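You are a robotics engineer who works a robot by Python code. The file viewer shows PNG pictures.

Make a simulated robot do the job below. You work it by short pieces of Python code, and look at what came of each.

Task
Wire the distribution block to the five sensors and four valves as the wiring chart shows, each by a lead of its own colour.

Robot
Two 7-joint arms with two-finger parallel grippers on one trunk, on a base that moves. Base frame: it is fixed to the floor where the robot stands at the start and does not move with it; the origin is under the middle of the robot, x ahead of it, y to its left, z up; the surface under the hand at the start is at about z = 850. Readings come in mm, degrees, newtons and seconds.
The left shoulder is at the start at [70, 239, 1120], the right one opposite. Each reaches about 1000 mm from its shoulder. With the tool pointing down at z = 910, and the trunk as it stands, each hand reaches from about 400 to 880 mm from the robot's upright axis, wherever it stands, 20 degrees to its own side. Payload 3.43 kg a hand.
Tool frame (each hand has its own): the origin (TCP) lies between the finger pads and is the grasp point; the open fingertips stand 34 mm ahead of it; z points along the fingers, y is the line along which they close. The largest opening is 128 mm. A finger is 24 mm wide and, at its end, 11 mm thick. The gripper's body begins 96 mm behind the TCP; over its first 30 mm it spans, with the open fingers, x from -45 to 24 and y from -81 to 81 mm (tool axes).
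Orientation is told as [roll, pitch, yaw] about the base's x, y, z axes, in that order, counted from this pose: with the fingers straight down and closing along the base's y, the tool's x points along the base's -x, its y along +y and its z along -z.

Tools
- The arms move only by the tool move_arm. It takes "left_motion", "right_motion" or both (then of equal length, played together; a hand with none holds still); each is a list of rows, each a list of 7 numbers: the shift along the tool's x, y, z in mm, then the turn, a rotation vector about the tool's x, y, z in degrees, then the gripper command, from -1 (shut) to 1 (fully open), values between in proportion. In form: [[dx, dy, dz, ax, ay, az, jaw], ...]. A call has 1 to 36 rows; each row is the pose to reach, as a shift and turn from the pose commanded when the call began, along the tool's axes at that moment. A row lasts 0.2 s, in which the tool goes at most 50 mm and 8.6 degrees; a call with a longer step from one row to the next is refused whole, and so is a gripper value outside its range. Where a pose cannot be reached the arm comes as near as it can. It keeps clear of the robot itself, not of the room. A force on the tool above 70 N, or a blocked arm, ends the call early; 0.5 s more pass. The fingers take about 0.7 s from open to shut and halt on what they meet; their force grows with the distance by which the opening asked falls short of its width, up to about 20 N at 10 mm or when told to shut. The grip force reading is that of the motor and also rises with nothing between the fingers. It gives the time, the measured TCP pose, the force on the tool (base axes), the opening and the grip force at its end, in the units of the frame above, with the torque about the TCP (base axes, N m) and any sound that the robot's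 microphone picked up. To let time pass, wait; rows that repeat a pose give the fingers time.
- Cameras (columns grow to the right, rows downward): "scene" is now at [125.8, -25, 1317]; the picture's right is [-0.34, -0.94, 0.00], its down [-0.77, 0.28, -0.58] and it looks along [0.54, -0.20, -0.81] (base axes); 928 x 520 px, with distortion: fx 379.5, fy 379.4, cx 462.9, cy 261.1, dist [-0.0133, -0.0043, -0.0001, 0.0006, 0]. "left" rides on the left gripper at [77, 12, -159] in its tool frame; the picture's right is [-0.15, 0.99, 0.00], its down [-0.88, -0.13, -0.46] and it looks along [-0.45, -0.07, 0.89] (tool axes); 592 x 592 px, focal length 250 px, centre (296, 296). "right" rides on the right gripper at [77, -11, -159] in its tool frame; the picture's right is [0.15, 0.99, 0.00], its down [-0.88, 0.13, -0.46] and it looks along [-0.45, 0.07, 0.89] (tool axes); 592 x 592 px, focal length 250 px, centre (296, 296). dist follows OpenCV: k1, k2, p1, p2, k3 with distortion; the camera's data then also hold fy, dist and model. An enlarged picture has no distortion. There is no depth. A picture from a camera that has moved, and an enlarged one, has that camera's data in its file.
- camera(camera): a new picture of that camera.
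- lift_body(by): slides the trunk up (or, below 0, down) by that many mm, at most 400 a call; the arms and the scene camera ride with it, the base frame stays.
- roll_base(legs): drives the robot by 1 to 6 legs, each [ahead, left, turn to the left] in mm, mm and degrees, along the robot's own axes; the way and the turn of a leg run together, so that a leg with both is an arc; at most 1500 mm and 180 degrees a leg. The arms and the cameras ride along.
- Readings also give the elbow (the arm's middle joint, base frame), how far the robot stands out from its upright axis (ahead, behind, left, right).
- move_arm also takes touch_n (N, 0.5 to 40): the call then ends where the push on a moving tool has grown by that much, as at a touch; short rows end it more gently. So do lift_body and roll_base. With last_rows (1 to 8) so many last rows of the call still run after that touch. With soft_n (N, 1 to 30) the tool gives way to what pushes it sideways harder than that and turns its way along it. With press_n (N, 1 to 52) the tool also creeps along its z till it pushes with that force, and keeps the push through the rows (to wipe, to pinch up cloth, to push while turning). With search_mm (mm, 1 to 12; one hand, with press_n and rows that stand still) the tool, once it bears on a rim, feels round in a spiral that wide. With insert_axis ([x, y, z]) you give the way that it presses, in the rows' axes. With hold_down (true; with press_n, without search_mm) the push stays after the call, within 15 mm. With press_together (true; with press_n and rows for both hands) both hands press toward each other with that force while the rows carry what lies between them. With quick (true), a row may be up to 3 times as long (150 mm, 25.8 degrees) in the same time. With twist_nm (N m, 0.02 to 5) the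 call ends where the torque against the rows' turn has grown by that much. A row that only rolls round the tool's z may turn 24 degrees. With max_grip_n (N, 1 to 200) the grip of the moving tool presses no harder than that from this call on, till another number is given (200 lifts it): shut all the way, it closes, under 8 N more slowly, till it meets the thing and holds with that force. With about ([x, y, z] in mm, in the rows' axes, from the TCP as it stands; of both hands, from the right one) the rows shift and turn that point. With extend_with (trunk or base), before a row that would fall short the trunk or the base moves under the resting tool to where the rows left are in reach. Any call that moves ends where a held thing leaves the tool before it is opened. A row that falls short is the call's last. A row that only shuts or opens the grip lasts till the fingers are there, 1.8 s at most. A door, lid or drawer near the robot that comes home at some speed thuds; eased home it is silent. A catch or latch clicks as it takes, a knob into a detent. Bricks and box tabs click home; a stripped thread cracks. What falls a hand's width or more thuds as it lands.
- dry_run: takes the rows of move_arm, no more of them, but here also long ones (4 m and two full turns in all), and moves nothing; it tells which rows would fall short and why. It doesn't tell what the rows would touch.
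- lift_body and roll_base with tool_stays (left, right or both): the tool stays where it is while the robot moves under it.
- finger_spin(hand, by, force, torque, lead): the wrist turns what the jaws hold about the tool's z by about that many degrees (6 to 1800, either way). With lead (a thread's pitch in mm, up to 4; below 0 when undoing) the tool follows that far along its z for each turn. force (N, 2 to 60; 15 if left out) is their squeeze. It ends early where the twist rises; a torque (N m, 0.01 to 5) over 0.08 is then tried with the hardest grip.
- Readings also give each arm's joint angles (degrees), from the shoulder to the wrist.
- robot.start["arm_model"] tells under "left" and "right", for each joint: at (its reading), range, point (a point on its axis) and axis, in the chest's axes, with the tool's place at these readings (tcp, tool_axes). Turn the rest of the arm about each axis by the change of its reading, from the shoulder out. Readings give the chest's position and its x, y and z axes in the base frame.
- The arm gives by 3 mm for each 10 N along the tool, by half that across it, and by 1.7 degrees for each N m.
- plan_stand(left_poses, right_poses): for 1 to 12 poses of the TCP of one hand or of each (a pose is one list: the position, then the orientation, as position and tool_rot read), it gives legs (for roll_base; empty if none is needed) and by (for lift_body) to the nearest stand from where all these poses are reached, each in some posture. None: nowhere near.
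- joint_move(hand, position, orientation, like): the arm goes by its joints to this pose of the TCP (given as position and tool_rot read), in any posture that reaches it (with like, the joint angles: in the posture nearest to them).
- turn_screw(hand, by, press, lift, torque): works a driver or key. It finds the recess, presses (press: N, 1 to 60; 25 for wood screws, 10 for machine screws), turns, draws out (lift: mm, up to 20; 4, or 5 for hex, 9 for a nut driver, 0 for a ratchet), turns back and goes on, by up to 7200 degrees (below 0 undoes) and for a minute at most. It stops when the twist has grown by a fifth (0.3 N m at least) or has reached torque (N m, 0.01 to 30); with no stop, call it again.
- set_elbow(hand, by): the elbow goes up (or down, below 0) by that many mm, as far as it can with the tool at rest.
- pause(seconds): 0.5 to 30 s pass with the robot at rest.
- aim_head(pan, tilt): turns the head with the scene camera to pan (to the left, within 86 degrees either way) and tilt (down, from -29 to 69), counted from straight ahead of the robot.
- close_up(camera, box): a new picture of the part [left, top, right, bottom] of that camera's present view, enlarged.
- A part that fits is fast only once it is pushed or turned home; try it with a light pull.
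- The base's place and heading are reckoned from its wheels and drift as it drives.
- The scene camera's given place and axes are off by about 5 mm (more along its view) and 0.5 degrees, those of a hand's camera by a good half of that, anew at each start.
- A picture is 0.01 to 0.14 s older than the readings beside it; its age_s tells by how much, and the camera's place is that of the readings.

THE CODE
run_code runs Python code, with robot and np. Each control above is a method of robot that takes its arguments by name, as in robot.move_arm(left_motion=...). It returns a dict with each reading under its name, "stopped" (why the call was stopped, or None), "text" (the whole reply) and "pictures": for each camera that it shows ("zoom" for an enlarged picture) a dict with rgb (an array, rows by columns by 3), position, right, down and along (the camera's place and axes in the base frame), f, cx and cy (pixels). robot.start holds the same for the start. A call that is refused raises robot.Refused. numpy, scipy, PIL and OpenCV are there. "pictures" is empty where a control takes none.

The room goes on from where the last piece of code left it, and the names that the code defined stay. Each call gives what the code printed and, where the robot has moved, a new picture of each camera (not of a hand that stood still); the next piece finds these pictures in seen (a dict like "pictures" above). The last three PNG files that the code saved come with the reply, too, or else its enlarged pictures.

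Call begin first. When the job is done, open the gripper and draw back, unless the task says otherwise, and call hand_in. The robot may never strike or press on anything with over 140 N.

Request:
begin()

```text
The code runs in /workdir/runs/start0.
time: 0.0
left_position: [591.0, 265.0, 1191.0]
left_tool_rot: [0.1, 0.1, 0.1]
left_force: [-0.6, -0.3, 0.3]
left_wrist_torque: [0.01, -0.02, 0.01]
left_width: 127.7
left_gripper_force: 0.1
left_joint angles: [115.6, 39.7, -81.0, 87.5, -69.9, 115.2, -126.1]
left_elbow: [384.1, 490.2, 1275.0]
right_position: [496.7, -163.3, 1194.1]
right_tool_rot: [0.1, 0.1, 0.0]
right_force: [0.6, -0.4, -0.4]
right_wrist_torque: [0.0, 0.01, 0.02]
right_width: 128.0
right_gripper_force: 0.0
right_joint angles: [112.8, 33.7, -70.1, 103.6, -61.5, 115.1, -100.2]
right_elbow: [409.8, -453.7, 1273.4]
trunk travel left (down, up): [-600.0, 340.0]
robot x, y, heading: [0.8, -2.5, 0.0]
stands out: [647.0, 299.0, 568.0, 530.0]
chest position: [4.7, 1.1, 1119.2]
chest axes: [[1.0, 0.0, -0.0042], [0.0, 1.0, -0.0003], [0.0042, 0.0003, 1.0]]
head pan, tilt: [-19.8, 54.3]
at 0 s; pictures: scene, right, left
```

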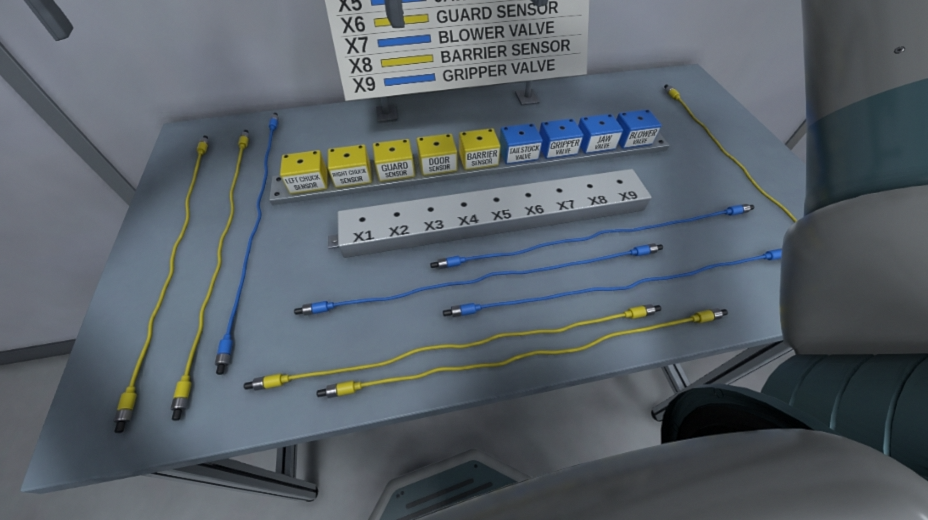

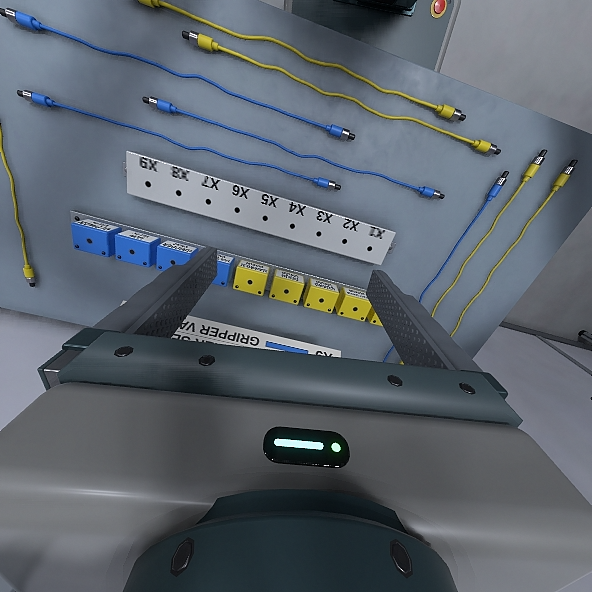

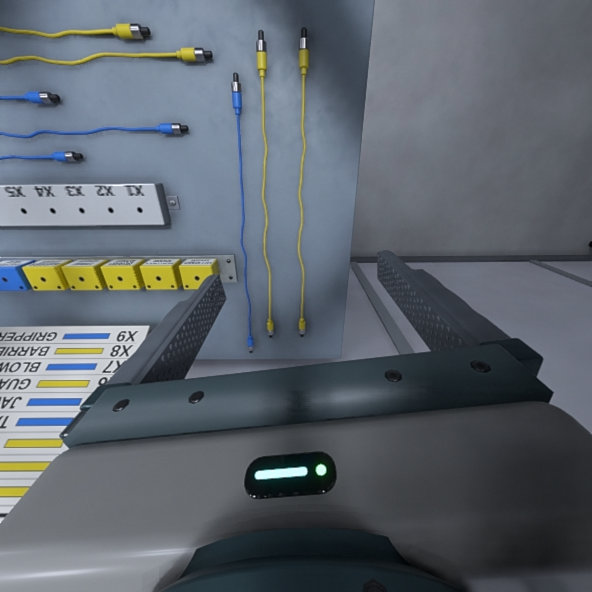

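```python
import numpy as np, cv2, json
from PIL import Image
print(robot.start.keys())
print(robot.start['arm_model'])
for k,v in robot.start['pictures'].items():
    print(k, {a:(b if a!='rgb' else b.shape) for a,b in v.items()})
r=robot.aim_head(pan=-5,tilt=25)
print(r['text'])
print(r.keys())
```

```text
dict_keys(['stopped', 'text', 'time', 'left_position', 'left_tool_rot', 'left_force', 'left_wrist_torque', 'left_width', 'left_gripper_force', 'left_joint angles', 'left_elbow', 'right_position', 'right_tool_rot', 'right_force', 'right_wrist_torque', 'right_width', 'right_gripper_force', 'right_joint angles', 'right_elbow', 'trunk travel left (down, up)', 'robot x, y, heading', 'stands out', 'chest position', 'chest axes', 'head pan, tilt', 'pictures', 'arm_model'])
{'left': {'at': [115.58, 39.74, -81.01, 87.48, -69.88, 115.21, -126.06], 'range': [[-66.0, 170.0], [-23.0, 147.0], [-147.0, 147.0], [2.0, 144.0], [-164.0, 164.0], [-115.0, 115.0], [-172.0, 172.0]], 'point': [[65.3, 163.0, 0.7], [65.3, 239.1, 0.7], [154.3, 321.3, 43.8], [378.2, 488.2, 157.8], [457.2, 431.4, 214.4], [578.6, 264.1, 312.7], [579.0, 264.1, 257.7]], 'axis': [[0.0, -1.0, -0.0003], [-0.4355, -0.0003, 0.9002], [-0.6922, -0.6392, -0.335], [0.52, -0.1199, -0.8457], [-0.5303, 0.7308, -0.4297], [0.8076, 0.5897, 0.0062], [-0.0075, -0.0003, 1.0]], 'slides': [False, False, False, False, False, False, False], 'tcp': [580.4, 264.1, 76.8], 'tool_axes': [[-1.0, -0.0014, -0.0075], [-0.0014, 1.0, 0.0003], [0.0075, 0.0003, -1.0]]}, 'right': {'at': [112.77, 33.67, -70.13, 103.63, -61.52, 115.1, -100.17], 'range': [[-66.0, 170.0], [-23.0, 147.0], [-147.0, 147.0], [2.0, 144.0], [-164.0, 164.0], [-115.0, 115.0], [-172.0, 172.0]], 'point': [[65.3, -163.6, 0.6], [65.3, -239.8, 0.6], [163.8, -311.0, 42.4], [404.9, -451.8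, 156.7], [448.7, -367.3, 216.8], [484.6, -163.3, 314.3], [485.0, -163.3, 259.3]], 'axis': [[0.0, -1.0, -0.0003], [0.3908, 0.0003, -0.9205], [0.7661, -0.5545, 0.3251], [-0.541, -0.2831, 0.792], [0.1568, 0.8912, 0.4256], [-0.9843, 0.1765, -0.0071], [0.0072, 0.0003, -1.0]], 'slides': [False, False, False, False, False, False, False], 'tcp': [486.3, -163.3, 78.3], 'tool_axes': [[-1.0, 0.0, -0.0072], [0.0, 1.0, 0.0003], [0.0072, 0.0003, -1.0]]}}
scene {'position': array([ 125.8,  -25. , 1317. ]), 'right': array([-0.3392, -0.9407,  0.0017]), 'down': array([-0.7668,  0.2755, -0.5798]), 'along': array([ 0.5449, -0.198 , -0.8148]), 'f': 379.5, 'cx': 462.9, 'cy': 261.1, 'fy': 379.4, 'dist': array([-0.0133, -0.0043, -0.0001,  0.0006,  0.    ]), 'model': 'radial', 'age_s': 0.114, 'rgb': (520, 928, 3)}
right {'position': array([ 420.9, -174.7, 1353.3]), 'right': array([-0.1458,  0.9893,  0.0016]), 'down': array([0.8811, 0.1291, 0.4549]), 'along': array([ 0.4498,  0.0678, -0.8905]), 'f': 250.0, 'cx': 296.0, 'cy': 296.0, 'age_s': 0.117, 'rgb': (592, 592, 3)}
left {'position': array([ 513.7,  276.5, 1349.9]), 'right': array([ 0.1461,  0.9892, -0.0013]), 'down': array([ 0.881 , -0.1295,  0.4551]), 'along': array([ 0.4501, -0.0676, -0.8905]), 'f': 250.0, 'cx': 296.0, 'cy': 296.0, 'age_s': 0.124, 'rgb': (592, 592, 3)}
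time: 1.3
left_position: [591.1, 264.8, 1191.0]
left_tool_rot: [0.1, 0.2, 0.1]
left_force: [-0.9, -1.0, 0.4]
left_wrist_torque: [-0.02, -0.03, 0.02]
left_width: 127.7
left_gripper_force: 0.0
left_joint angles: [115.6, 39.7, -81.0, 87.4, -69.8, 115.2, -126.1]
left_elbow: [384.0, 489.6, 1279.4]
right_position: [496.7, -163.6, 1194.4]
right_tool_rot: [0.1, 0.1, 0.0]
right_force: [0.7, -0.6, -0.2]
right_wrist_torque: [-0.03, 0.03, 0.03]
right_width: 128.0
right_gripper_force: 0.1
right_joint angles: [112.8, 33.7, -70.1, 103.6, -61.5, 115.2, -100.2]
right_elbow: [409.8, -453.7, 1273.4]
trunk travel left (down, up): [-600.0, 340.0]
robot x, y, heading: [0.8, -2.5, 0.0]
stands out: [648.0, 299.0, 568.0, 530.0]
chest position: [4.7, 1.1, 1119.2]
chest axes: [[1.0, 0.0, -0.0042], [0.0, 1.0, -0.0003], [0.0042, 0.0003, 1.0]]
head pan, tilt: [-4.9, 25.1]
dict_keys(['stopped', 'text', 'time', 'left_position', 'left_tool_rot', 'left_force', 'left_wrist_torque', 'left_width', 'left_gripper_force', 'left_joint angles', 'left_elbow', 'right_position', 'right_tool_rot', 'right_force', 'right_wrist_torque', 'right_width', 'right_gripper_force', 'right_joint angles', 'right_elbow', 'trunk travel left (down, up)', 'robot x, y, heading', 'stands out', 'chest position', 'chest axes', 'head pan, tilt', 'pictures'])
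at 1 s; pictures: scene
```

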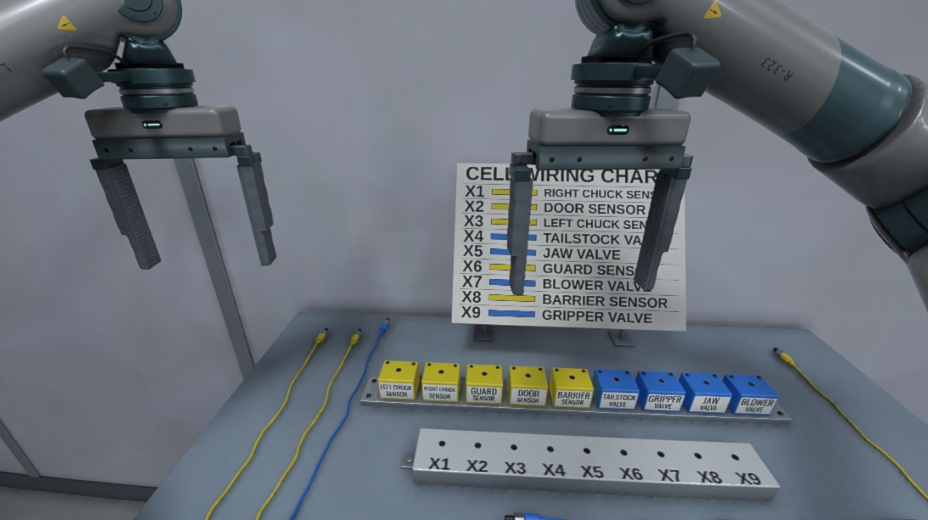

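```python
def save(p,name):
    Image.fromarray(p['rgb']).save(name)
z=robot.close_up(camera='scene',box=[430,150,710,345]); save(z['pictures']['zoom'],'a.png')
z=robot.close_up(camera='scene',box=[350,340,800,510]); save(z['pictures']['zoom'],'b.png')
print({a:(b if a!='rgb' else b.shape) for a,b in z['pictures']['zoom'].items()})
z=robot.close_up(camera='left',box=[160,10,330,150]); save(z['pictures']['zoom'],'c.png')
```

```text
{'position': array([ 150.6,   -7.8, 1361.3]), 'right': array([-8.590e-02, -9.963e-01,  6.000e-04]), 'down': array([-0.426 ,  0.0361, -0.904 ]), 'along': array([ 0.9007, -0.0779, -0.4275]), 'f': 767.7, 'cx': 230.6, 'cy': -39.1, 'age_s': 0.126, 'rgb': (518, 928, 3)}
at 1 s; pictures: a.png, b.png, c.png
```

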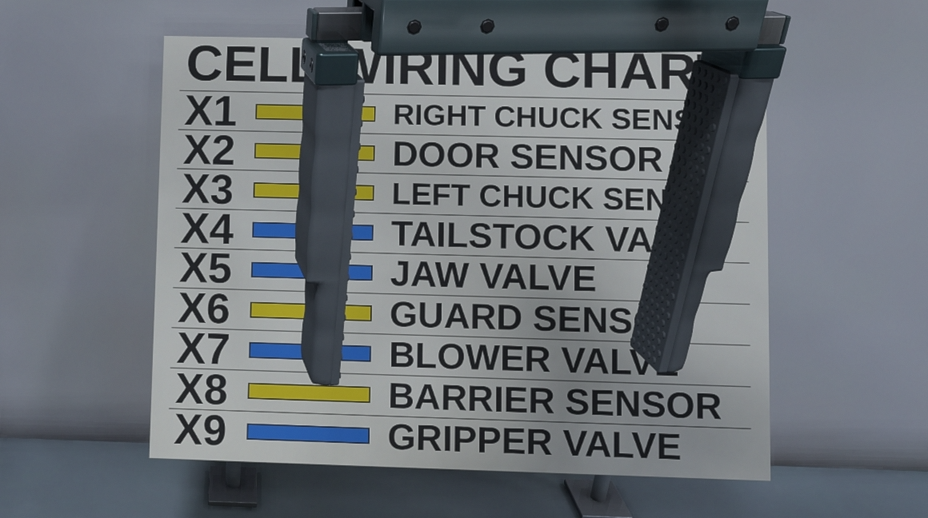

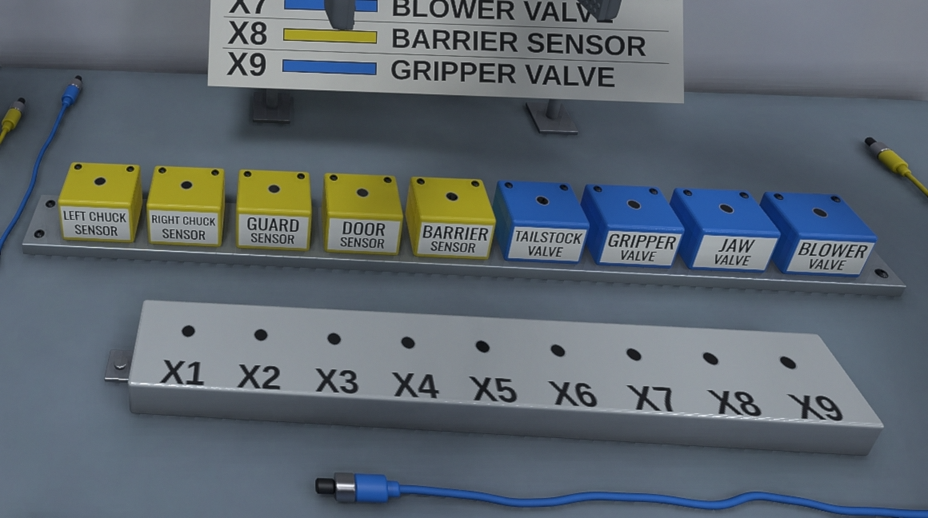

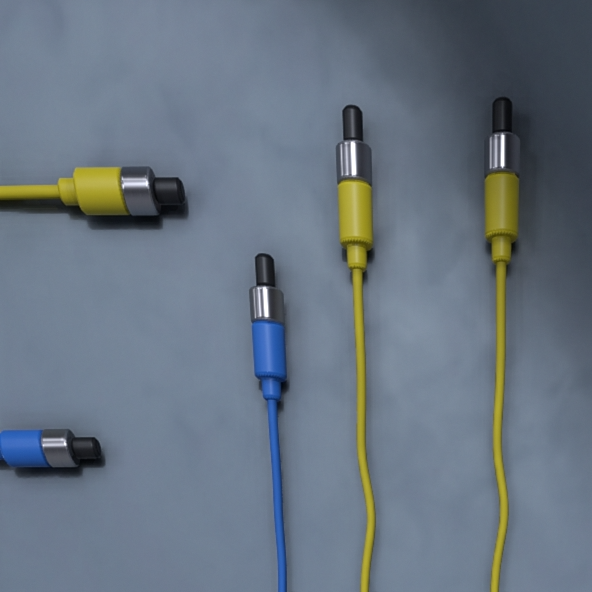

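```python
import time
from scipy.spatial.transform import Rotation as Rot, Slerp
from scipy.optimize import least_squares
np.set_printoptions(precision=1,suppress=True,linewidth=150)
R0=np.diag([-1.,1,-1])
def rpy2R(rpy): return Rot.from_euler('xyz',rpy,degrees=True).as_matrix()@R0
def R2rpy(R): return Rot.from_matrix(R@R0.T).as_euler('xyz',degrees=True)
def unit(v): v=np.array(v,float); return v/np.linalg.norm(v)
def camR(p):
    M=np.array([p['right'],p['down'],p['along']],float).T
    u,s,vt=np.linalg.svd(M); return u@vt
def ray(p,uv):
    fy=p.get('fy',p['f'])
    if p.get('dist') is not None:
        K=np.array([[p['f'],0,p['cx']],[0,fy,p['cy']],[0,0,1]])
        xy=cv2.undistortPoints(np.array([[uv]],float),K,np.array(p['dist'],float))[0,0]
    else: xy=[(uv[0]-p['cx'])/p['f'],(uv[1]-p['cy'])/fy]
    return np.array(p['position'],float),unit(camR(p)@np.array([xy[0],xy[1],1]))
def onz(p,uv,z):
    o,d=ray(p,uv); return o+d*(z-o[2])/d[2]
def proj(p,X):
    X=np.atleast_2d(np.array(X,float)); c=(X-np.array(p['position']))@camR(p)
    x=c[:,0]/c[:,2]; y=c[:,1]/c[:,2]
    if p.get('dist') is not None:
        k1,k2,p1,p2,k3=p['dist']; r2=x*x+y*y; s=1+k1*r2+k2*r2**2+k3*r2**3
        x,y=x*s+2*p1*x*y+p2*(r2+2*x*x), y*s+p1*(r2+2*y*y)+2*p2*x*y
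    out=np.stack([p['f']*x+p['cx'],p.get('fy',p['f'])*y+p['cy']],1)
    return out[0] if len(out)==1 else out
def tri(obs):
    A=np.zeros((3,3));b=np.zeros(3);rs=[ray(p,uv) for p,uv in obs]
    for o,d in rs:
        M=np.eye(3)-np.outer(d,d);A+=M;b+=M@o
    X=np.linalg.solve(A,b)
    return X,[round(float(np.linalg.norm(np.cross(X-o,d))),1) for o,d in rs]
S=robot.start['pictures']['scene'];PR=robot.start['pictures']['right'];PL=robot.start['pictures']['left']
print('X1',tri([(S,(362,219)),(PR,(369,248)),(PL,(140,210))]))
print('X5',tri([(S,(496,199)),(PR,(264,218)),(PL,(24,210))]))
print('X9',tri([(S,(620,181)),(PR,(148,184))]))
print('D1',tri([(S,(301,161)),(PL,(196,277))]))
print('D9',tri([(S,(639,118)),(PR,(89,240))]))
for n,uv in dict(y1a=(120,430),y1b=(205,137),y2a=(177,419),y2b=(246,131),b1a=(220,373),b1b=(275,114),b2a=(431,265),b2b=(753,207),b3a=(295,312),b3b=(662,247),b4a=(443,313),y3a=(244,386),y3b=(661,308),y4a=(317,394),y4b=(728,312),y5b=(667,87)).items():
    print(n,onz(S,uv,857))
for uv in [(22,489),(163,122),(697,64),(780,340)]: print(onz(S,uv,850))
```

```text
X1 (array([538.6, -12.4, 881.9]), [3.4, 3.4, 2.1])
X5 (array([ 509.6, -219.3,  882.2]), [2.9, 0.8, 3.0])
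X9 (array([ 479.7, -424. ,  885.9]), [3.7, 3.7])
D1 (array([670. ,  58. , 910.9]), [3.3, 3.3])
D9 (array([ 584.8, -523. ,  914.2]), [3.1, 3.1])
y1a [342.8 313.8 857. ]
y1b [885.4 238.  857. ]
y2a [334.2 251.3 857. ]
y2b [877.1 161.  857. ]
b1a [375.2 203.8 857. ]
b1b [916.7 102.7 857. ]
b2a [442.7 -90.  857. ]
b2b [ 373.8 -631.6  857. ]
b3a [430.7 107.3 857. ]
b3b [ 355.1 -433.3  857. ]
b4a [361.3 -82.1 857. ]
y3a [348.4 176.  857. ]
y3b [ 267.1 -365.9  857. ]
y4a [309.1  93.4 857. ]
y4b [ 230.3 -449.1  857. ]
y5b [ 728.8 -728.2  857. ]
[314.1 416.5 850. ]
[982.6 327.9 850. ]
[ 800.3 -875.6  850. ]
[ 174.2 -491.7  850. ]
at 1 s; pictures: none, as the robot has not moved
```

```python
S2=seen['scene']
f1=onz(S,(386,113),852);f2=onz(S,(527,97),852);print(f1,f2)
n=unit(np.cross(f2-f1,[0,0,1]))
def onplane(p,uv,P,n):
    o,d=ray(p,uv); return o+d*np.dot(P-o,n)/np.dot(d,n)
for uv in [(457,163),(452,323),(686,330),(685,168)]: print(onplane(S2,uv,f1,n))
print(tri([(S,(345,100)),(S2,(452,323)),(PL,(150,325))]))
ST={}
def upd(r):
    global LAST
    LAST=r
    for k,v in r.items():
        if k not in('pictures','text'): ST[k]=v
    return r
upd(r)
def pose(h): return np.array(ST[h+'_position'],float),rpy2R(ST[h+'_tool_rot'])
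JAW={'left':1.,'right':1.}
def w2j(w): return float(np.clip(w/64-1,-1,1))
def brief(r,hs=('left','right')):
    s='t=%.1f stopped=%s'%(r['time'],r['stopped'])
    for h in hs:
        s+='\n %s p=%s rot=%s F=%s T=%s w=%s g=%s j=%s'%(h,r[h+'_position'],r[h+'_tool_rot'],r[h+'_force'],r[h+'_wrist_torque'],r[h+'_width'],r[h+'_gripper_force'],[round(a) for a in r[h+'_joint angles']])
    known=set(robot.start.keys())
    ex=[l for l in r['text'].split('\n') if l.split(':')[0] not in known]
    if ex: s+='\n EXTRA '+' | '.join(ex)
    print(s)
def path(p0,R0_,wps,step,astep):
    out=[];p,R=p0,R0_
    for q,Q in wps:
        q=np.array(q,float); rv=Rot.from_matrix(R.T@Q).as_rotvec()
        n=int(max(1,np.ceil(np.linalg.norm(q-p)/step),np.ceil(np.degrees(np.linalg.norm(rv))/astep)))
        for i in range(1,n+1):
            out.append((p+(q-p)*i/n,R@Rot.from_rotvec(rv*i/n).as_matrix()))
        p,R=q,Q
    return out
def rows_of(p0,R0_,poses,j):
    return [[*map(float,R0_.T@(q-p0)),*map(float,Rot.from_matrix(R0_.T@Q).as_rotvec(degrees=True)),float(j)] for q,Q in poses]
def go(h,wps,jaw=None,step=35,astep=7,quiet=False,**kw):
    if isinstance(wps,tuple): wps=[wps]
    if jaw is not None: JAW[h]=jaw
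    p0,Q0=pose(h); ps=path(p0,Q0,wps,step,astep)
    while ps:
        ch,ps=ps[:36],ps[36:]
        r=upd(robot.move_arm(**{h+'_motion':rows_of(p0,Q0,ch,JAW[h])},**kw))
        if r['stopped']: break
        p0,Q0=ch[-1]
    if not quiet or r['stopped']: brief(r,(h,))
    return r
def dry(h,wps):
    if isinstance(wps,tuple): wps=[wps]
    p0,Q0=pose(h)
    r=robot.dry_run(**{h+'_motion':rows_of(p0,Q0,wps,JAW[h])})
    return r['text']
print(dry('right',(np.array([520,-200,1020.]),rpy2R([0,0,-8]))))
```

```text
[ 848.5 -115.6  852. ] [ 803.1 -418.7  852. ]
[ 857.1  -57.9 1226.2]
[859.1 -44.7 872.5]
[ 783.6 -548.7  875.8]
[ 796.5 -462.7 1223.3]
(array([735.2, -37.1, 958.6]), [4.1, 1.2, 4.2])
every row is in reach
at 1 s; pictures: scene
```

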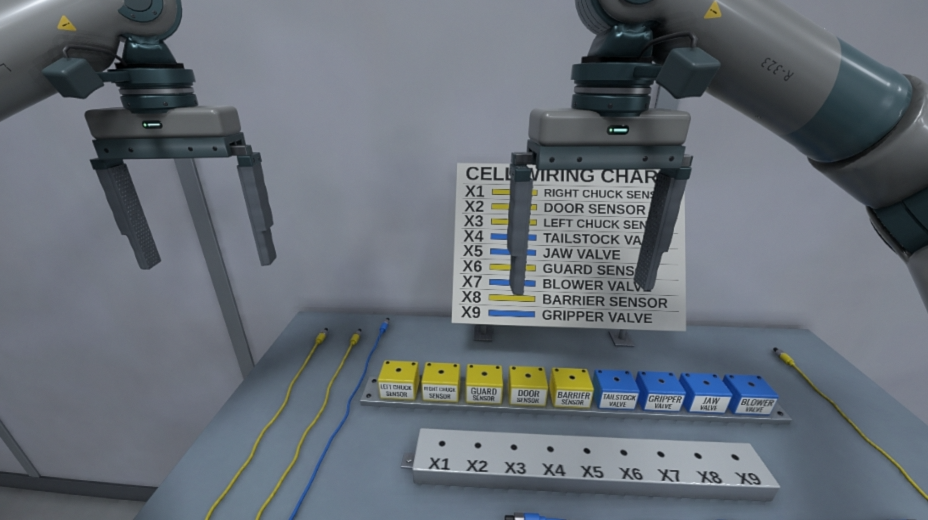

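```python
VIEWS=[]
def snap(h,store=True):
    r=upd(robot.camera(camera=h)) if True else None
    p=r['pictures'][h]
    p=dict(p); p['hand']=h
    if h!='scene': p['tp'],p['tR']=pose(h)
    if store: VIEWS.append(p)
    return p
r=robot.camera(camera='right');print(r['text'],r.keys())
go('right',(np.array([540,-220,1040.]),rpy2R([0,0,-8])))
p=snap('right'); print(p['position'],p['tp'])
go('right',(np.array([540,-400,1020.]),rpy2R([0,-20,-8])))
p=snap('right')
save(VIEWS[0],'a.png')
```

```text
taken dict_keys(['stopped', 'text', 'taken', 'pictures'])
t=3.5 stopped=None
 right p=[539.7, -219.8, 1039.6] rot=[0.0, 0.1, -7.8] F=[-0.6, -0.7, 0.1] T=[0.01, 0.0, -0.02] w=128.0 g=0.1 j=[108, 45, -89, 111, -73, 98, -104]
 EXTRA right joints allow a turn about the tool's z of: [290.0, -70.0]
[ 464.1 -220.8 1197.5] [ 539.7 -219.8 1039.6]
t=5.4 stopped=None
 right p=[539.0, -399.5, 1021.4] rot=[0.0, -20.2, -8.2] F=[0.4, -0.3, 0.3] T=[0.0, 0.01, 0.04] w=128.0 g=0.0 j=[106, 71, -87, 123, -94, 92, -120]
 EXTRA right joints allow a turn about the tool's z of: [290.0, -50.0]
at 5 s; pictures: scene, right, a.png
```

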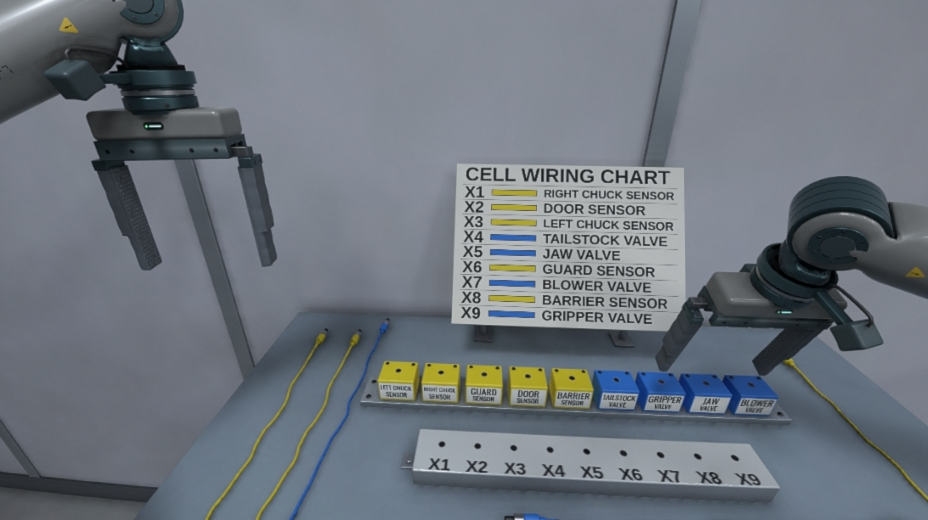

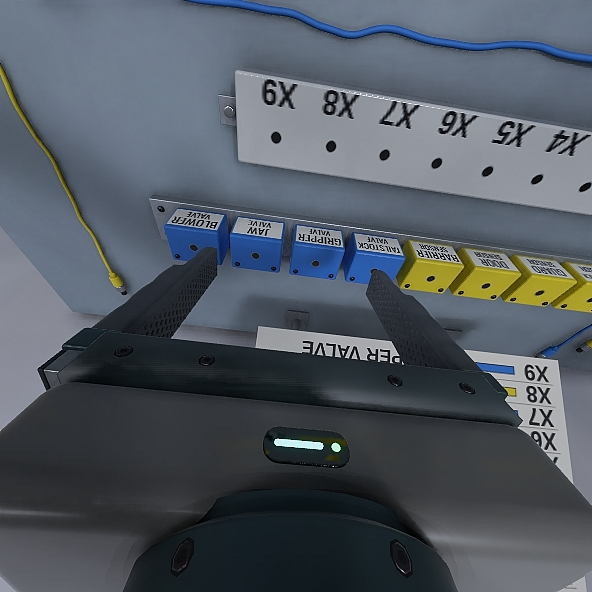

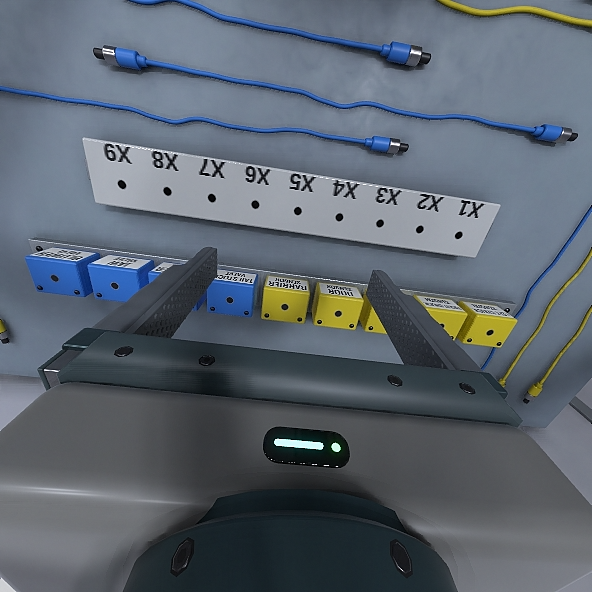

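```python
def tilt(yaw,th,spin=0):
    # fingers lean by th from straight down toward heading yaw; spin about tool z
    return rpy2R([0,-th,yaw])@Rot.from_euler('z',spin,degrees=True).as_matrix()
for P,R in [((530,-380,990),tilt(-8,45)),((540,-330,990),tilt(35,40)),((580,-200,990),tilt(45,25)),((570,-100,990),tilt(-8,50)),((600,-120,1010),tilt(-30,10)),((590,-330,1000),tilt(0,0)),((560,-250,1030),tilt(80,20))]:
    w=(np.array(P,float),R)
    t=dry('right',w)
    if 'every row' not in t: print(P,t); continue
    r=go('right',w)
    snap('right')
def montage(ims,n,name,s=1):
    ims=[cv2.resize(i,None,fx=s,fy=s,interpolation=cv2.INTER_AREA) if s!=1 else i for i in ims]
    H=max(i.shape[0] for i in ims);W=max(i.shape[1] for i in ims)
    m=np.zeros((H*((len(ims)+n-1)//n),W*n,3),np.uint8)
    for k,i in enumerate(ims): m[k//n*H:k//n*H+i.shape[0],k%n*W:k%n*W+i.shape[1]]=i
    Image.fromarray(m).save(name)
montage([v['rgb'] for v in VIEWS[2:]],4,'a.png',0.6)
```

```text
t=6.8 stopped=None
 right p=[529.9, -381.9, 990.8] rot=[-0.1, -44.9, -8.0] F=[-0.5, -1.4, -0.5] T=[-0.03, 0.01, -0.04] w=128.0 g=0.2 j=[97, 77, -90, 143, -127, 81, -104]
 EXTRA right joints allow a turn about the tool's z of: [280.0, -70.0]
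t=8.7 stopped=None
 right p=[539.1, -329.2, 987.8] rot=[0.0, -40.1, 35.3] F=[0.0, 0.0, -0.5] T=[-0.02, 0.02, -0.02] w=128.0 g=0.0 j=[96, 80, -88, 131, -96, 57, -161]
 EXTRA right joints allow a turn about the tool's z of: [330.0, -10.0]
t=10.0 stopped=None
 right p=[581.0, -199.1, 991.9] rot=[-0.1, -24.6, 45.1] F=[-0.1, -0.3, -0.1] T=[0.06, 0.0, 0.01] w=128.0 g=0.0 j=[98, 54, -88, 120, -91, 72, -157]
 EXTRA right joints allow a turn about the tool's z of: [330.0, -10.0]
t=13.0 stopped=None
 right p=[569.9, -99.5, 989.8] rot=[0.7, -50.2, -8.7] F=[0.0, -0.8, -0.1] T=[-0.01, -0.03, 0.0] w=128.0 g=0.1 j=[97, 27, -95, 136, -133, 106, -67]
 EXTRA right joints allow a turn about the tool's z of: [250.0, -140.0]
t=15.0 stopped=None
 right p=[600.4, -121.2, 1008.8] rot=[-0.2, -10.0, -30.0] F=[0.2, -0.2, 0.0] T=[0.01, -0.03, 0.01] w=128.0 g=0.1 j=[99, 29, -85, 105, -89, 100, -74]
 EXTRA right joints allow a turn about the tool's z of: [240.0, -90.0]
t=17.5 stopped=None
 right p=[590.7, -330.8, 1000.1] rot=[-0.1, -0.2, 0.0] F=[-0.4, 0.0, -0.5] T=[0.02, 0.01, 0.0] w=128.0 g=0.0 j=[96, 53, -82, 103, -84, 101, -130]
 EXTRA right joints allow a turn about the tool's z of: [300.0, -40.0]
(560, -250, 1030) right hand would fall short: row 1 (row 1: joint 6, 7 at its end (1 is at the shoulder); short by 33.0 mm and 30.0 degrees; another posture of the arm reaches the last pose; with extend_with the robot looks for a place from which the rows are in reach)
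at 17 s; pictures: scene, right, a.png
```

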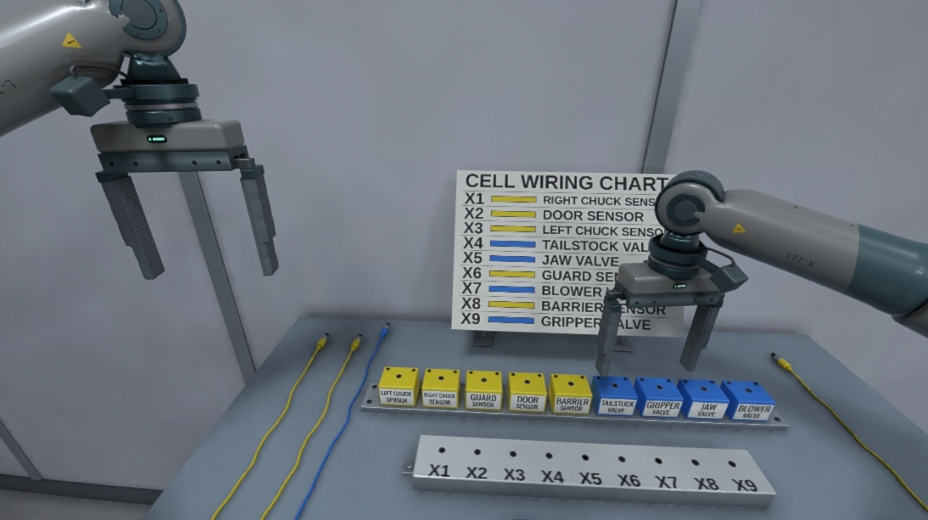

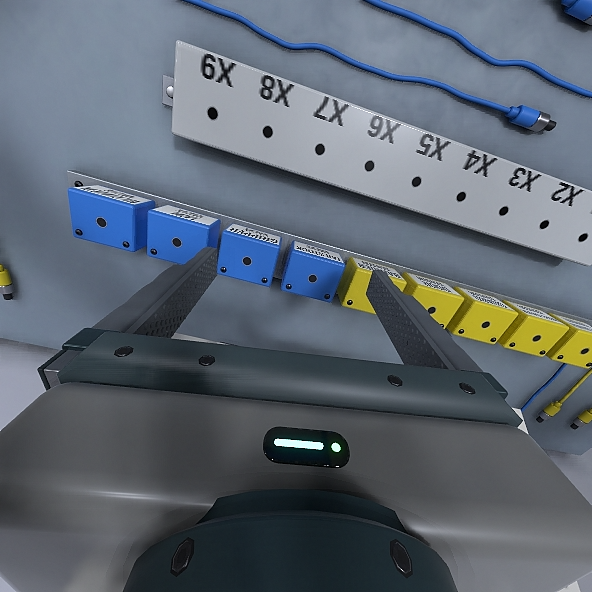

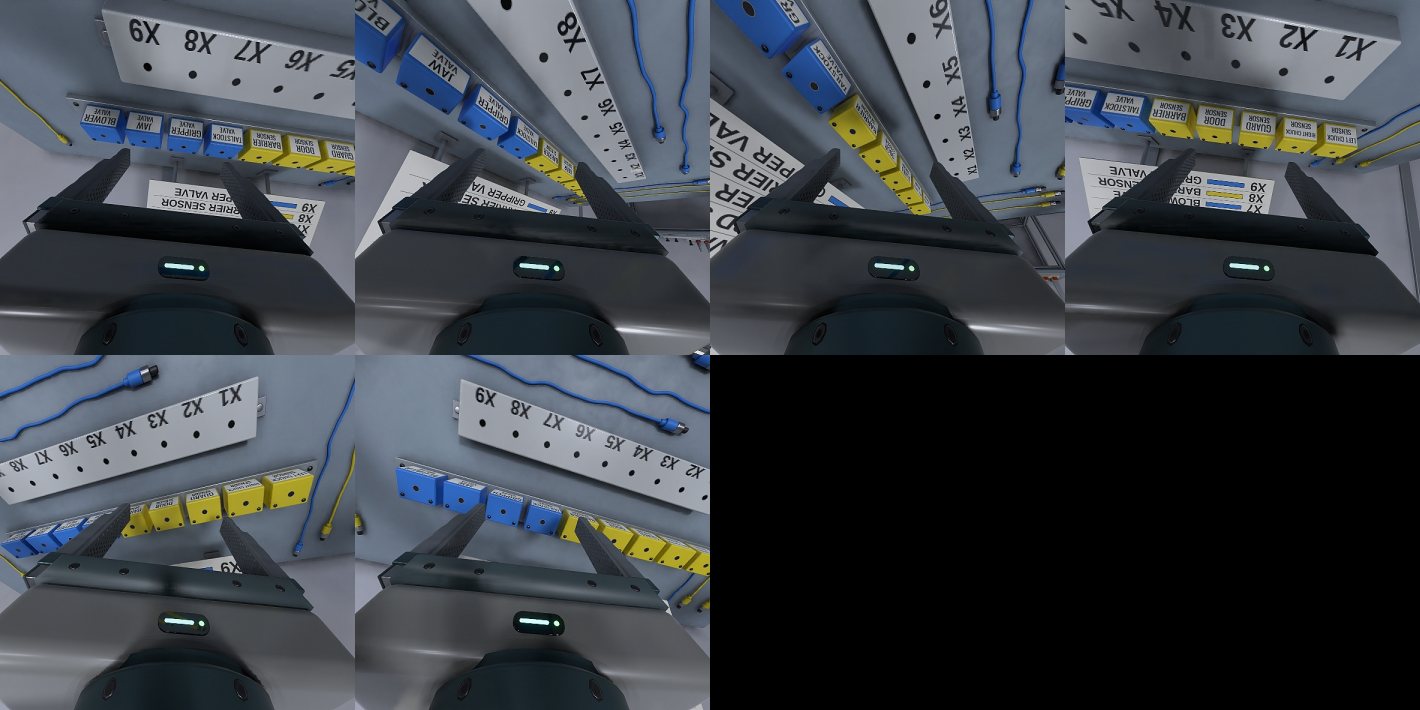

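```python
go('right',(np.array([480,-560,1100.]),tilt(-8,0)))
snap('right')
print(ST['left_position'],ST['chest position'])
for P,R in [((600,60,1040),tilt(-8,0)),((590,-60,1000),tilt(-20,15)),((580,-20,990),tilt(-8,45)),((580,-100,990),tilt(-50,40)),((550,-250,990),tilt(-45,25)),((560,-200,1020),tilt(-15,20)),((600,0,1000),tilt(25,15))]:
    w=(np.array(P,float),R)
    t=dry('left',w)
    if 'every row' not in t: print(P,t); continue
    r=go('left',w)
    snap('left')
montage([v['rgb'] for v in VIEWS[8:]],4,'a.png',0.6)
```

```text
t=20.3 stopped=None
 right p=[479.5, -559.1, 1102.2] rot=[0.5, 0.4, -8.1] F=[-0.5, 1.0, 0.2] T=[-0.02, 0.0, -0.01] w=128.0 g=0.1 j=[116, 77, -89, 98, -79, 116, -148]
 EXTRA right joints allow a turn about the tool's z of: [320.0, -20.0]
[590.6, 263.3, 1191.8] [4.2, -0.9, 1129.2]
t=23.1 stopped=None
 left p=[599.2, 59.8, 1041.7] rot=[-0.3, 0.0, -8.0] F=[-0.4, -0.2, 0.1] T=[-0.02, -0.02, 0.01] w=127.7 g=0.1 j=[110, 22, -96, 94, -72, 90, -117]
 EXTRA left joints allow a turn about the tool's z of: [50.0, -310.0]
t=24.4 stopped=None
 left p=[590.2, -60.4, 998.8] rot=[0.2, -15.0, -20.2] F=[0.4, -0.4, -0.4] T=[0.0, 0.0, 0.01] w=127.7 g=0.0 j=[107, 12, -97, 100, -88, 78, -111]
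 EXTRA left joints allow a turn about the tool's z of: [60.0, -280.0]
t=25.8 stopped=None
 left p=[580.0, -17.5, 990.3] rot=[-0.3, -45.3, -7.8] F=[0.0, 1.1, -0.1] T=[0.01, 0.01, -0.01] w=127.7 g=0.0 j=[109, 16, -106, 126, -126, 82, -70]
 EXTRA left joints allow a turn about the tool's z of: [140.0, -270.0]
t=27.8 stopped=None
 left p=[579.4, -101.7, 990.2] rot=[0.1, -39.8, -49.7] F=[0.6, -0.1, -0.4] T=[-0.02, 0.0, 0.02] w=127.7 g=0.1 j=[110, 18, -106, 116, -114, 49, -118]
 EXTRA left joints allow a turn about the tool's z of: [130.0, -340.0]
t=29.4 stopped=None
 left p=[550.0, -248.1, 989.4] rot=[0.0, -24.8, -45.1] F=[0.6, -0.1, -0.2] T=[-0.02, -0.05, -0.02] w=127.7 g=0.1 j=[111, -7, -102, 91, -90, 60, -124]
 EXTRA left joints allow a turn about the tool's z of: [40.0, -300.0]
t=30.8 stopped=None
 left p=[561.6, -199.8, 1019.4] rot=[0.1, -20.0, -15.0] F=[-0.2, 0.7, 1.0] T=[0.01, -0.02, 0.03] w=127.7 g=0.0 j=[117, -7, -103, 89, -83, 71, -99]
 EXTRA left joints allow a turn about the tool's z of: [70.0, -280.0]
t=32.5 stopped=None
 left p=[598.5, -1.8, 997.8] rot=[-0.1, -14.9, 24.8] F=[0.2, -0.4, 0.7] T=[-0.02, -0.01, -0.01] w=127.7 g=0.0 j=[118, 10, -112, 100, -79, 75, -71]
 EXTRA left joints allow a turn about the tool's z of: [100.0, -260.0]
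at 32 s; pictures: scene, right, left, a.png
```

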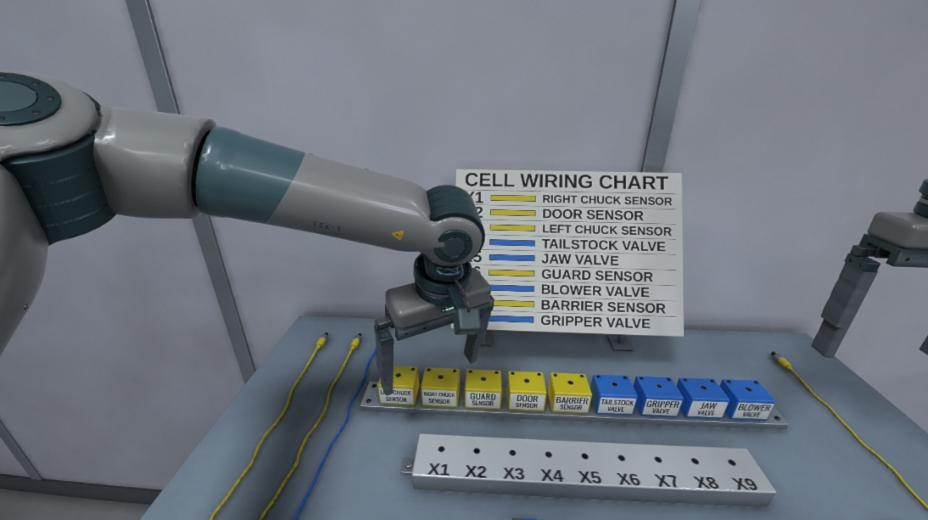

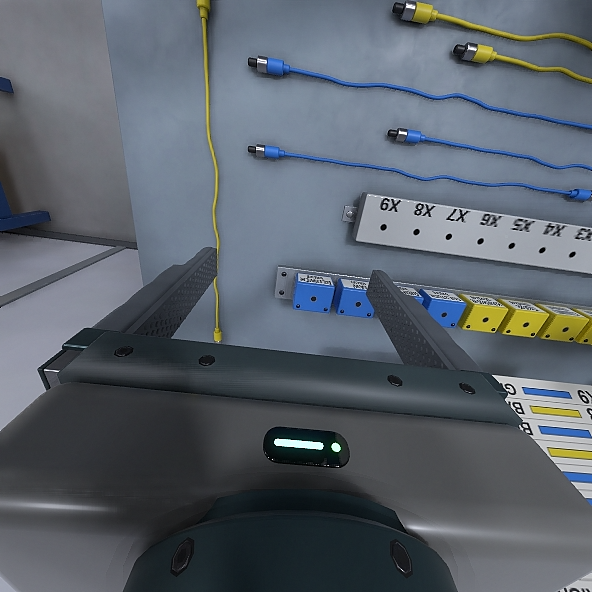

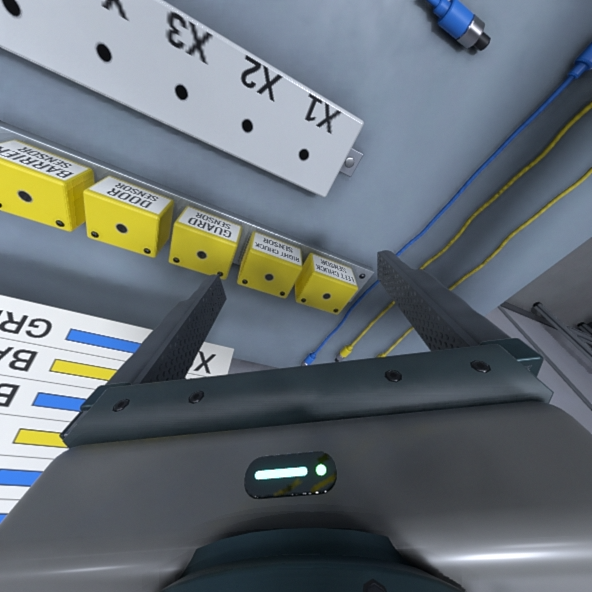

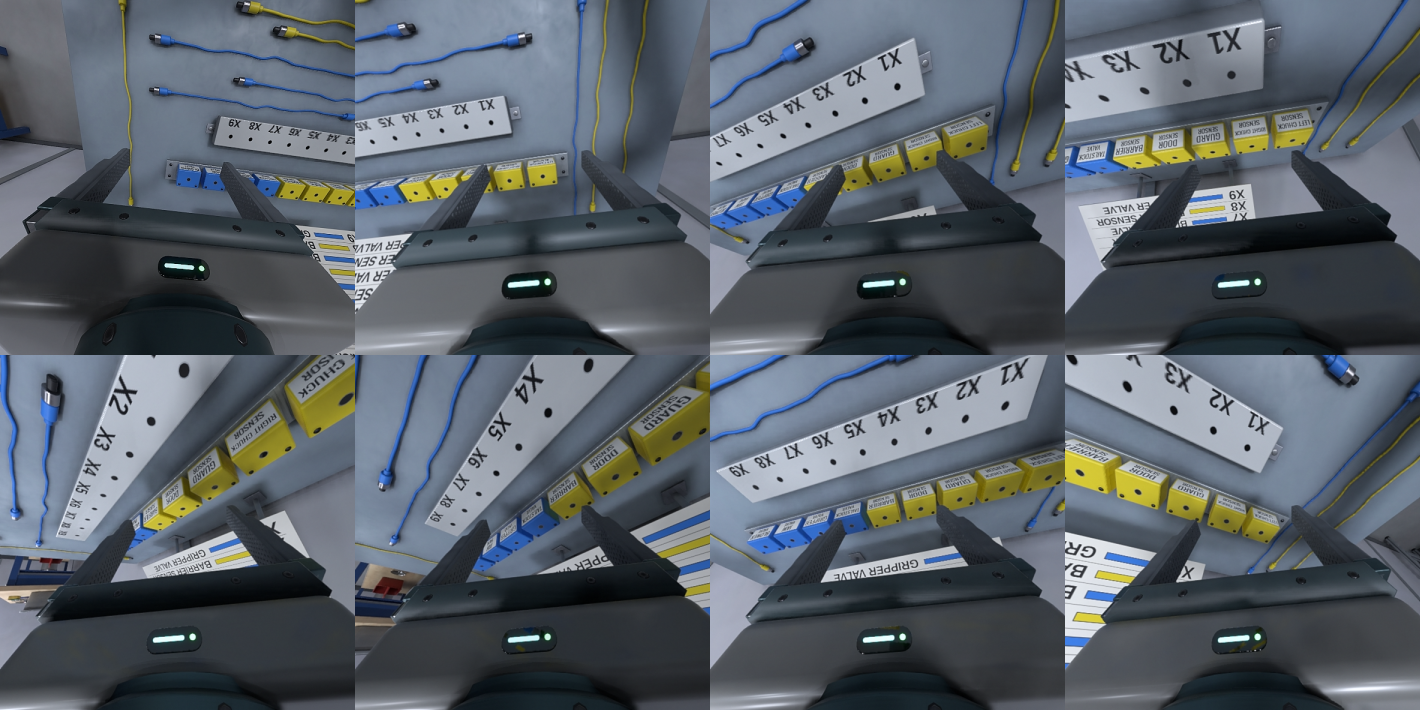

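```python
from scipy import ndimage as ndi
H={}
for i in range(9):
    H['X%d'%(i+1)]=np.array([538.6,-12.4,883])+(np.array([479.7,-424,883])-np.array([538.6,-12.4,883]))*i/8
    H['D%d'%(i+1)]=np.array([670,58,912.])+(np.array([584.8,-523,912])-np.array([670,58,912.]))*i/8
CAL={'left':np.zeros(6),'right':np.zeros(6),'scene':np.zeros(6)}
def cal(p,c=None):
    c=CAL[p['hand']] if c is None else c
    M=camR(p); q=dict(p); q['position']=np.array(p['position'])+M@c[:3]
    M2=M@Rot.from_rotvec(c[3:6],degrees=True).as_matrix()
    q['right'],q['down'],q['along']=M2.T
    return q
def ortho(p,C,half,res,ax=((1,0,0),(0,1,0))):
    hx,hy=(half,half) if np.isscalar(half) else half
    gx=np.arange(-hx,hx+1e-6,res);gy=np.arange(-hy,hy+1e-6,res)
    a,b=np.meshgrid(gx,gy)
    X=np.array(C)+a[...,None]*np.array(ax[0])+b[...,None]*np.array(ax[1])
    uv=proj(p,X.reshape(-1,3)).reshape(*a.shape,2).astype(np.float32)
    return cv2.remap(p['rgb'],uv[...,0]-PO,uv[...,1]-PO,cv2.INTER_CUBIC),X,uv
PO=0.5
def findhole(p,C,half=16,res=0.25,maxoff=9):
    o=np.array(p['position']);d=C-o
    if np.dot(d,p['along'])<50 or -d[2]/np.linalg.norm(d)<0.33: return None
    uv0=proj(p,C);Hh,W=p['rgb'].shape[:2]
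    if not(10<uv0[0]<W-10 and 10<uv0[1]<Hh-10): return None
    im,X,uv=ortho(p,C,half,res)
    g=im.max(2).astype(float); bg=np.percentile(g,60); lo=np.percentile(g,2)
    if bg<60 or lo>0.6*bg: return None
    m=g<(bg+lo)/2; lab,n=ndi.label(m);best=None
    for k in range(1,n+1):
        mk=lab==k;A=mk.sum()*res*res
        if not 35<A<140 or mk[0].any() or mk[-1].any() or mk[:,0].any() or mk[:,-1].any(): continue
        pts=X[mk][:,:2];c=pts.mean(0);ev=np.linalg.eigvalsh(np.cov(pts.T))
        if ev[1]/ev[0]>1.7 or np.linalg.norm(c-C[:2])>maxoff: continue
        best=(np.array([*c,C[2]]),2*np.sqrt(A/np.pi))
    if best is None: return None
    return proj(p,best[0]),best[0],best[1]
def bundle(views,verbose=True):
    obs=[]
    for vi,v in enumerate(views):
        q=cal(v)
        for k in H:
            f=findhole(q,H[k])
            if f: obs.append((vi,k,f[0],f[2]))
    ks=list(H)
    def res(x):
        cs={'left':x[:6],'right':x[6:12]};P=x[12:].reshape(-1,3)
        qs=[cal(v,cs[v['hand']]) for v in views]
        r=[proj(qs[vi],P[ks.index(k)])-uv for vi,k,uv,_ in obs]
        pri=[x[0:3]/30,x[3:6]/3,x[6:9]/30,x[9:12]/3,(P-np.array([H[k] for k in ks])).ravel()/100]
        return np.concatenate([np.concatenate(r)]+pri)
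    x0=np.concatenate([CAL['left'],CAL['right']]+[H[k] for k in ks])
    s=least_squares(res,x0,loss='soft_l1',f_scale=0.5)
    CAL['left'],CAL['right']=s.x[:6],s.x[6:12]
    for k,P in zip(ks,s.x[12:].reshape(-1,3)): H[k]=P
    e=s.fun[:2*len(obs)].reshape(-1,2)
    if verbose:
        print(len(obs),'rms',np.sqrt((e**2).mean()),'diam',np.median([o[3] for o in obs]))
        for vi in range(len(views)):
            m=[i for i,o in enumerate(obs) if o[0]==vi]
            if m: print(vi,views[vi]['hand'],len(m),np.round(e[m].mean(0),2).tolist(),np.round(e[m].std(0),2).tolist())
    return obs
bundle(VIEWS,False);obs=bundle(VIEWS)
print({k:np.round(v,2).tolist() for k,v in CAL.items()})
for k in sorted(H): print(k,H[k],sum(o[1]==k for o in obs))
```

```text
213 rms 0.7009248993595277 diam 9.149617481968136
0 right 15 [-0.11, -0.04] [0.34, 0.13]
1 right 12 [1.21, 0.52] [0.41, 0.1]
2 right 12 [-0.49, -0.19] [0.4, 0.51]
3 right 14 [0.12, 0.08] [0.57, 0.24]
4 right 13 [0.3, 0.95] [0.55, 0.76]
5 right 12 [0.52, 0.32] [0.53, 0.42]
6 right 16 [-0.3, -0.3] [0.4, 0.12]
7 right 14 [-0.45, -0.42] [0.5, 0.25]
8 right 13 [-0.1, -0.25] [0.2, 0.05]
9 left 11 [0.17, 0.55] [0.32, 0.25]
10 left 16 [-0.03, 0.12] [0.61, 0.28]
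11 left 10 [0.44, -1.51] [0.38, 0.24]
12 left 15 [0.17, 0.02] [0.2, 0.21]
13 left 14 [1.17, 0.03] [0.44, 0.17]
14 left 17 [-1.31, 0.32] [0.65, 0.75]
15 left 9 [-0.79, -0.18] [0.38, 0.16]
{'left': [-2.42, -3.17, -0.93, -0.33, -0.09, 0.1], 'right': [2.99, 1.65, -4.44, 0.18, -0.32, 0.24], 'scene': [0.0, 0.0, 0.0, 0.0, 0.0, 0.0]}
D1 [669.1  58.6 907.8] 10
D2 [659.6 -14.3 907.3] 10
D3 [649.5 -87.6 907. ] 14
D4 [ 639.1 -160.8  907.3] 15
D5 [ 628.9 -234.   907.4] 14
D6 [ 618.4 -307.1  908.2] 13
D7 [ 607.5 -381.   908.9] 7
D8 [ 598.3 -452.6  908.7] 10
D9 [ 588.1 -525.8  908.8] 9
X1 [536.9 -11.2 882.7] 11
X2 [529.8 -62.5 882.4] 12
X3 [ 522.7 -114.   882.4] 14
X4 [ 515.5 -165.5  882.3] 15
X5 [ 508.3 -217.   882.6] 14
X6 [ 501.1 -268.5  882.8] 14
X7 [ 494.1 -319.6  883.2] 11
X8 [ 486.9 -370.9  883.4] 11
X9 [ 479.7 -422.1  883.6] 9
at 32 s; pictures: none, as the robot has not moved
```

```python
O=H['X5'].copy();O[2]=0
U=unit((H['X9']-H['X1']+H['D9']-H['D1'])*[1,1,0]);V=np.cross([0,0,1],U);Z=np.array([0,0,1.])
YAW0=np.degrees(np.arctan2(V[1],V[0]));print(U*1000,V*1000,YAW0)
def T(u,v,z): return O+u*U+v*V+z*Z
def toT(P): P=np.array(P)-O; return np.array([P@U,P@V,P[2]])
for k in sorted(H): print(k,toT(H[k]))
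def zoom(h,X,half=40):
    p0=snap(h,False); uv=proj(cal(p0),X)
    Hh,W=p0['rgb'].shape[:2]; hx=half*W/Hh
    cx=np.clip(uv[0],hx,W-hx);cy=np.clip(uv[1],half,Hh-half)
    r=robot.close_up(camera=h,box=[int(cx-hx),int(cy-half),int(cx+hx),int(cy+half)])
    p=dict(r['pictures']['zoom']);p['hand']=h
    if h!='scene': p['tp'],p['tR']=pose(h)
    return p
def wait(s=0.5): return upd(robot.pause(seconds=s))
go('left',(np.array([480,80,930.]),tilt(YAW0,0)));wait()
za=zoom('left',np.array([427,75,858.]),50)
go('left',(np.array([445,80,930.]),tilt(YAW0,35)));wait()
zb=zoom('left',np.array([427,75,858.]),50)
montage([za['rgb'],zb['rgb']],2,'a.png')
```

```text
[-137.5 -990.5    0. ] [ 990.5 -137.5    0. ] -7.904303419875227
D1 [-295.   121.4  907.8]
D2 [-221.6  121.9  907.3]
D3 [-147.5  122.1  907. ]
D4 [-73.6 121.9 907.3]
D5 [  0.3 121.8 907.4]
D6 [ 74.1 121.5 908.2]
D7 [148.9 120.8 908.9]
D8 [221.1 121.5 908.7]
D9 [294.9 121.5 908.8]
X1 [-207.8    0.   882.7]
X2 [-155.9    0.1  882.4]
X3 [-103.9    0.1  882.4]
X4 [-52.    0.1 882.3]
X5 [  0.    0.  882.6]
X6 [ 52.   -0.  882.8]
X7 [103.6   0.  883.2]
X8 [155.4   0.  883.4]
X9 [207.1  -0.1 883.6]
t=34.1 stopped=None
 left p=[480.9, 78.6, 931.1] rot=[-0.1, -0.2, -7.7] F=[-0.4, 0.6, 0.0] T=[0.01, 0.0, -0.01] w=127.7 g=0.0 j=[113, 26, -111, 122, -78, 71, -98]
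 EXTRA left joints allow a turn about the tool's z of: [70.0, -290.0]
t=36.2 stopped=None
 left p=[454.9, 81.2, 931.6] rot=[0.2, -26.7, -8.1] F=[0.1, -1.0, 0.7] T=[-0.01, 0.0, 0.01] w=127.7 g=0.0 j=[115, 24, -114, 144, -114, 74, -64]
 EXTRA left hand out of reach, approached as far as the arm can: row 5 (row 5: joint 4 at its end (1 is at the shoulder); short by 4.0 mm and 2.0 degrees) | left joints allow a turn about the tool's z of: [130.0, -250.0]
at 37 s; pictures: scene, left, a.png
```

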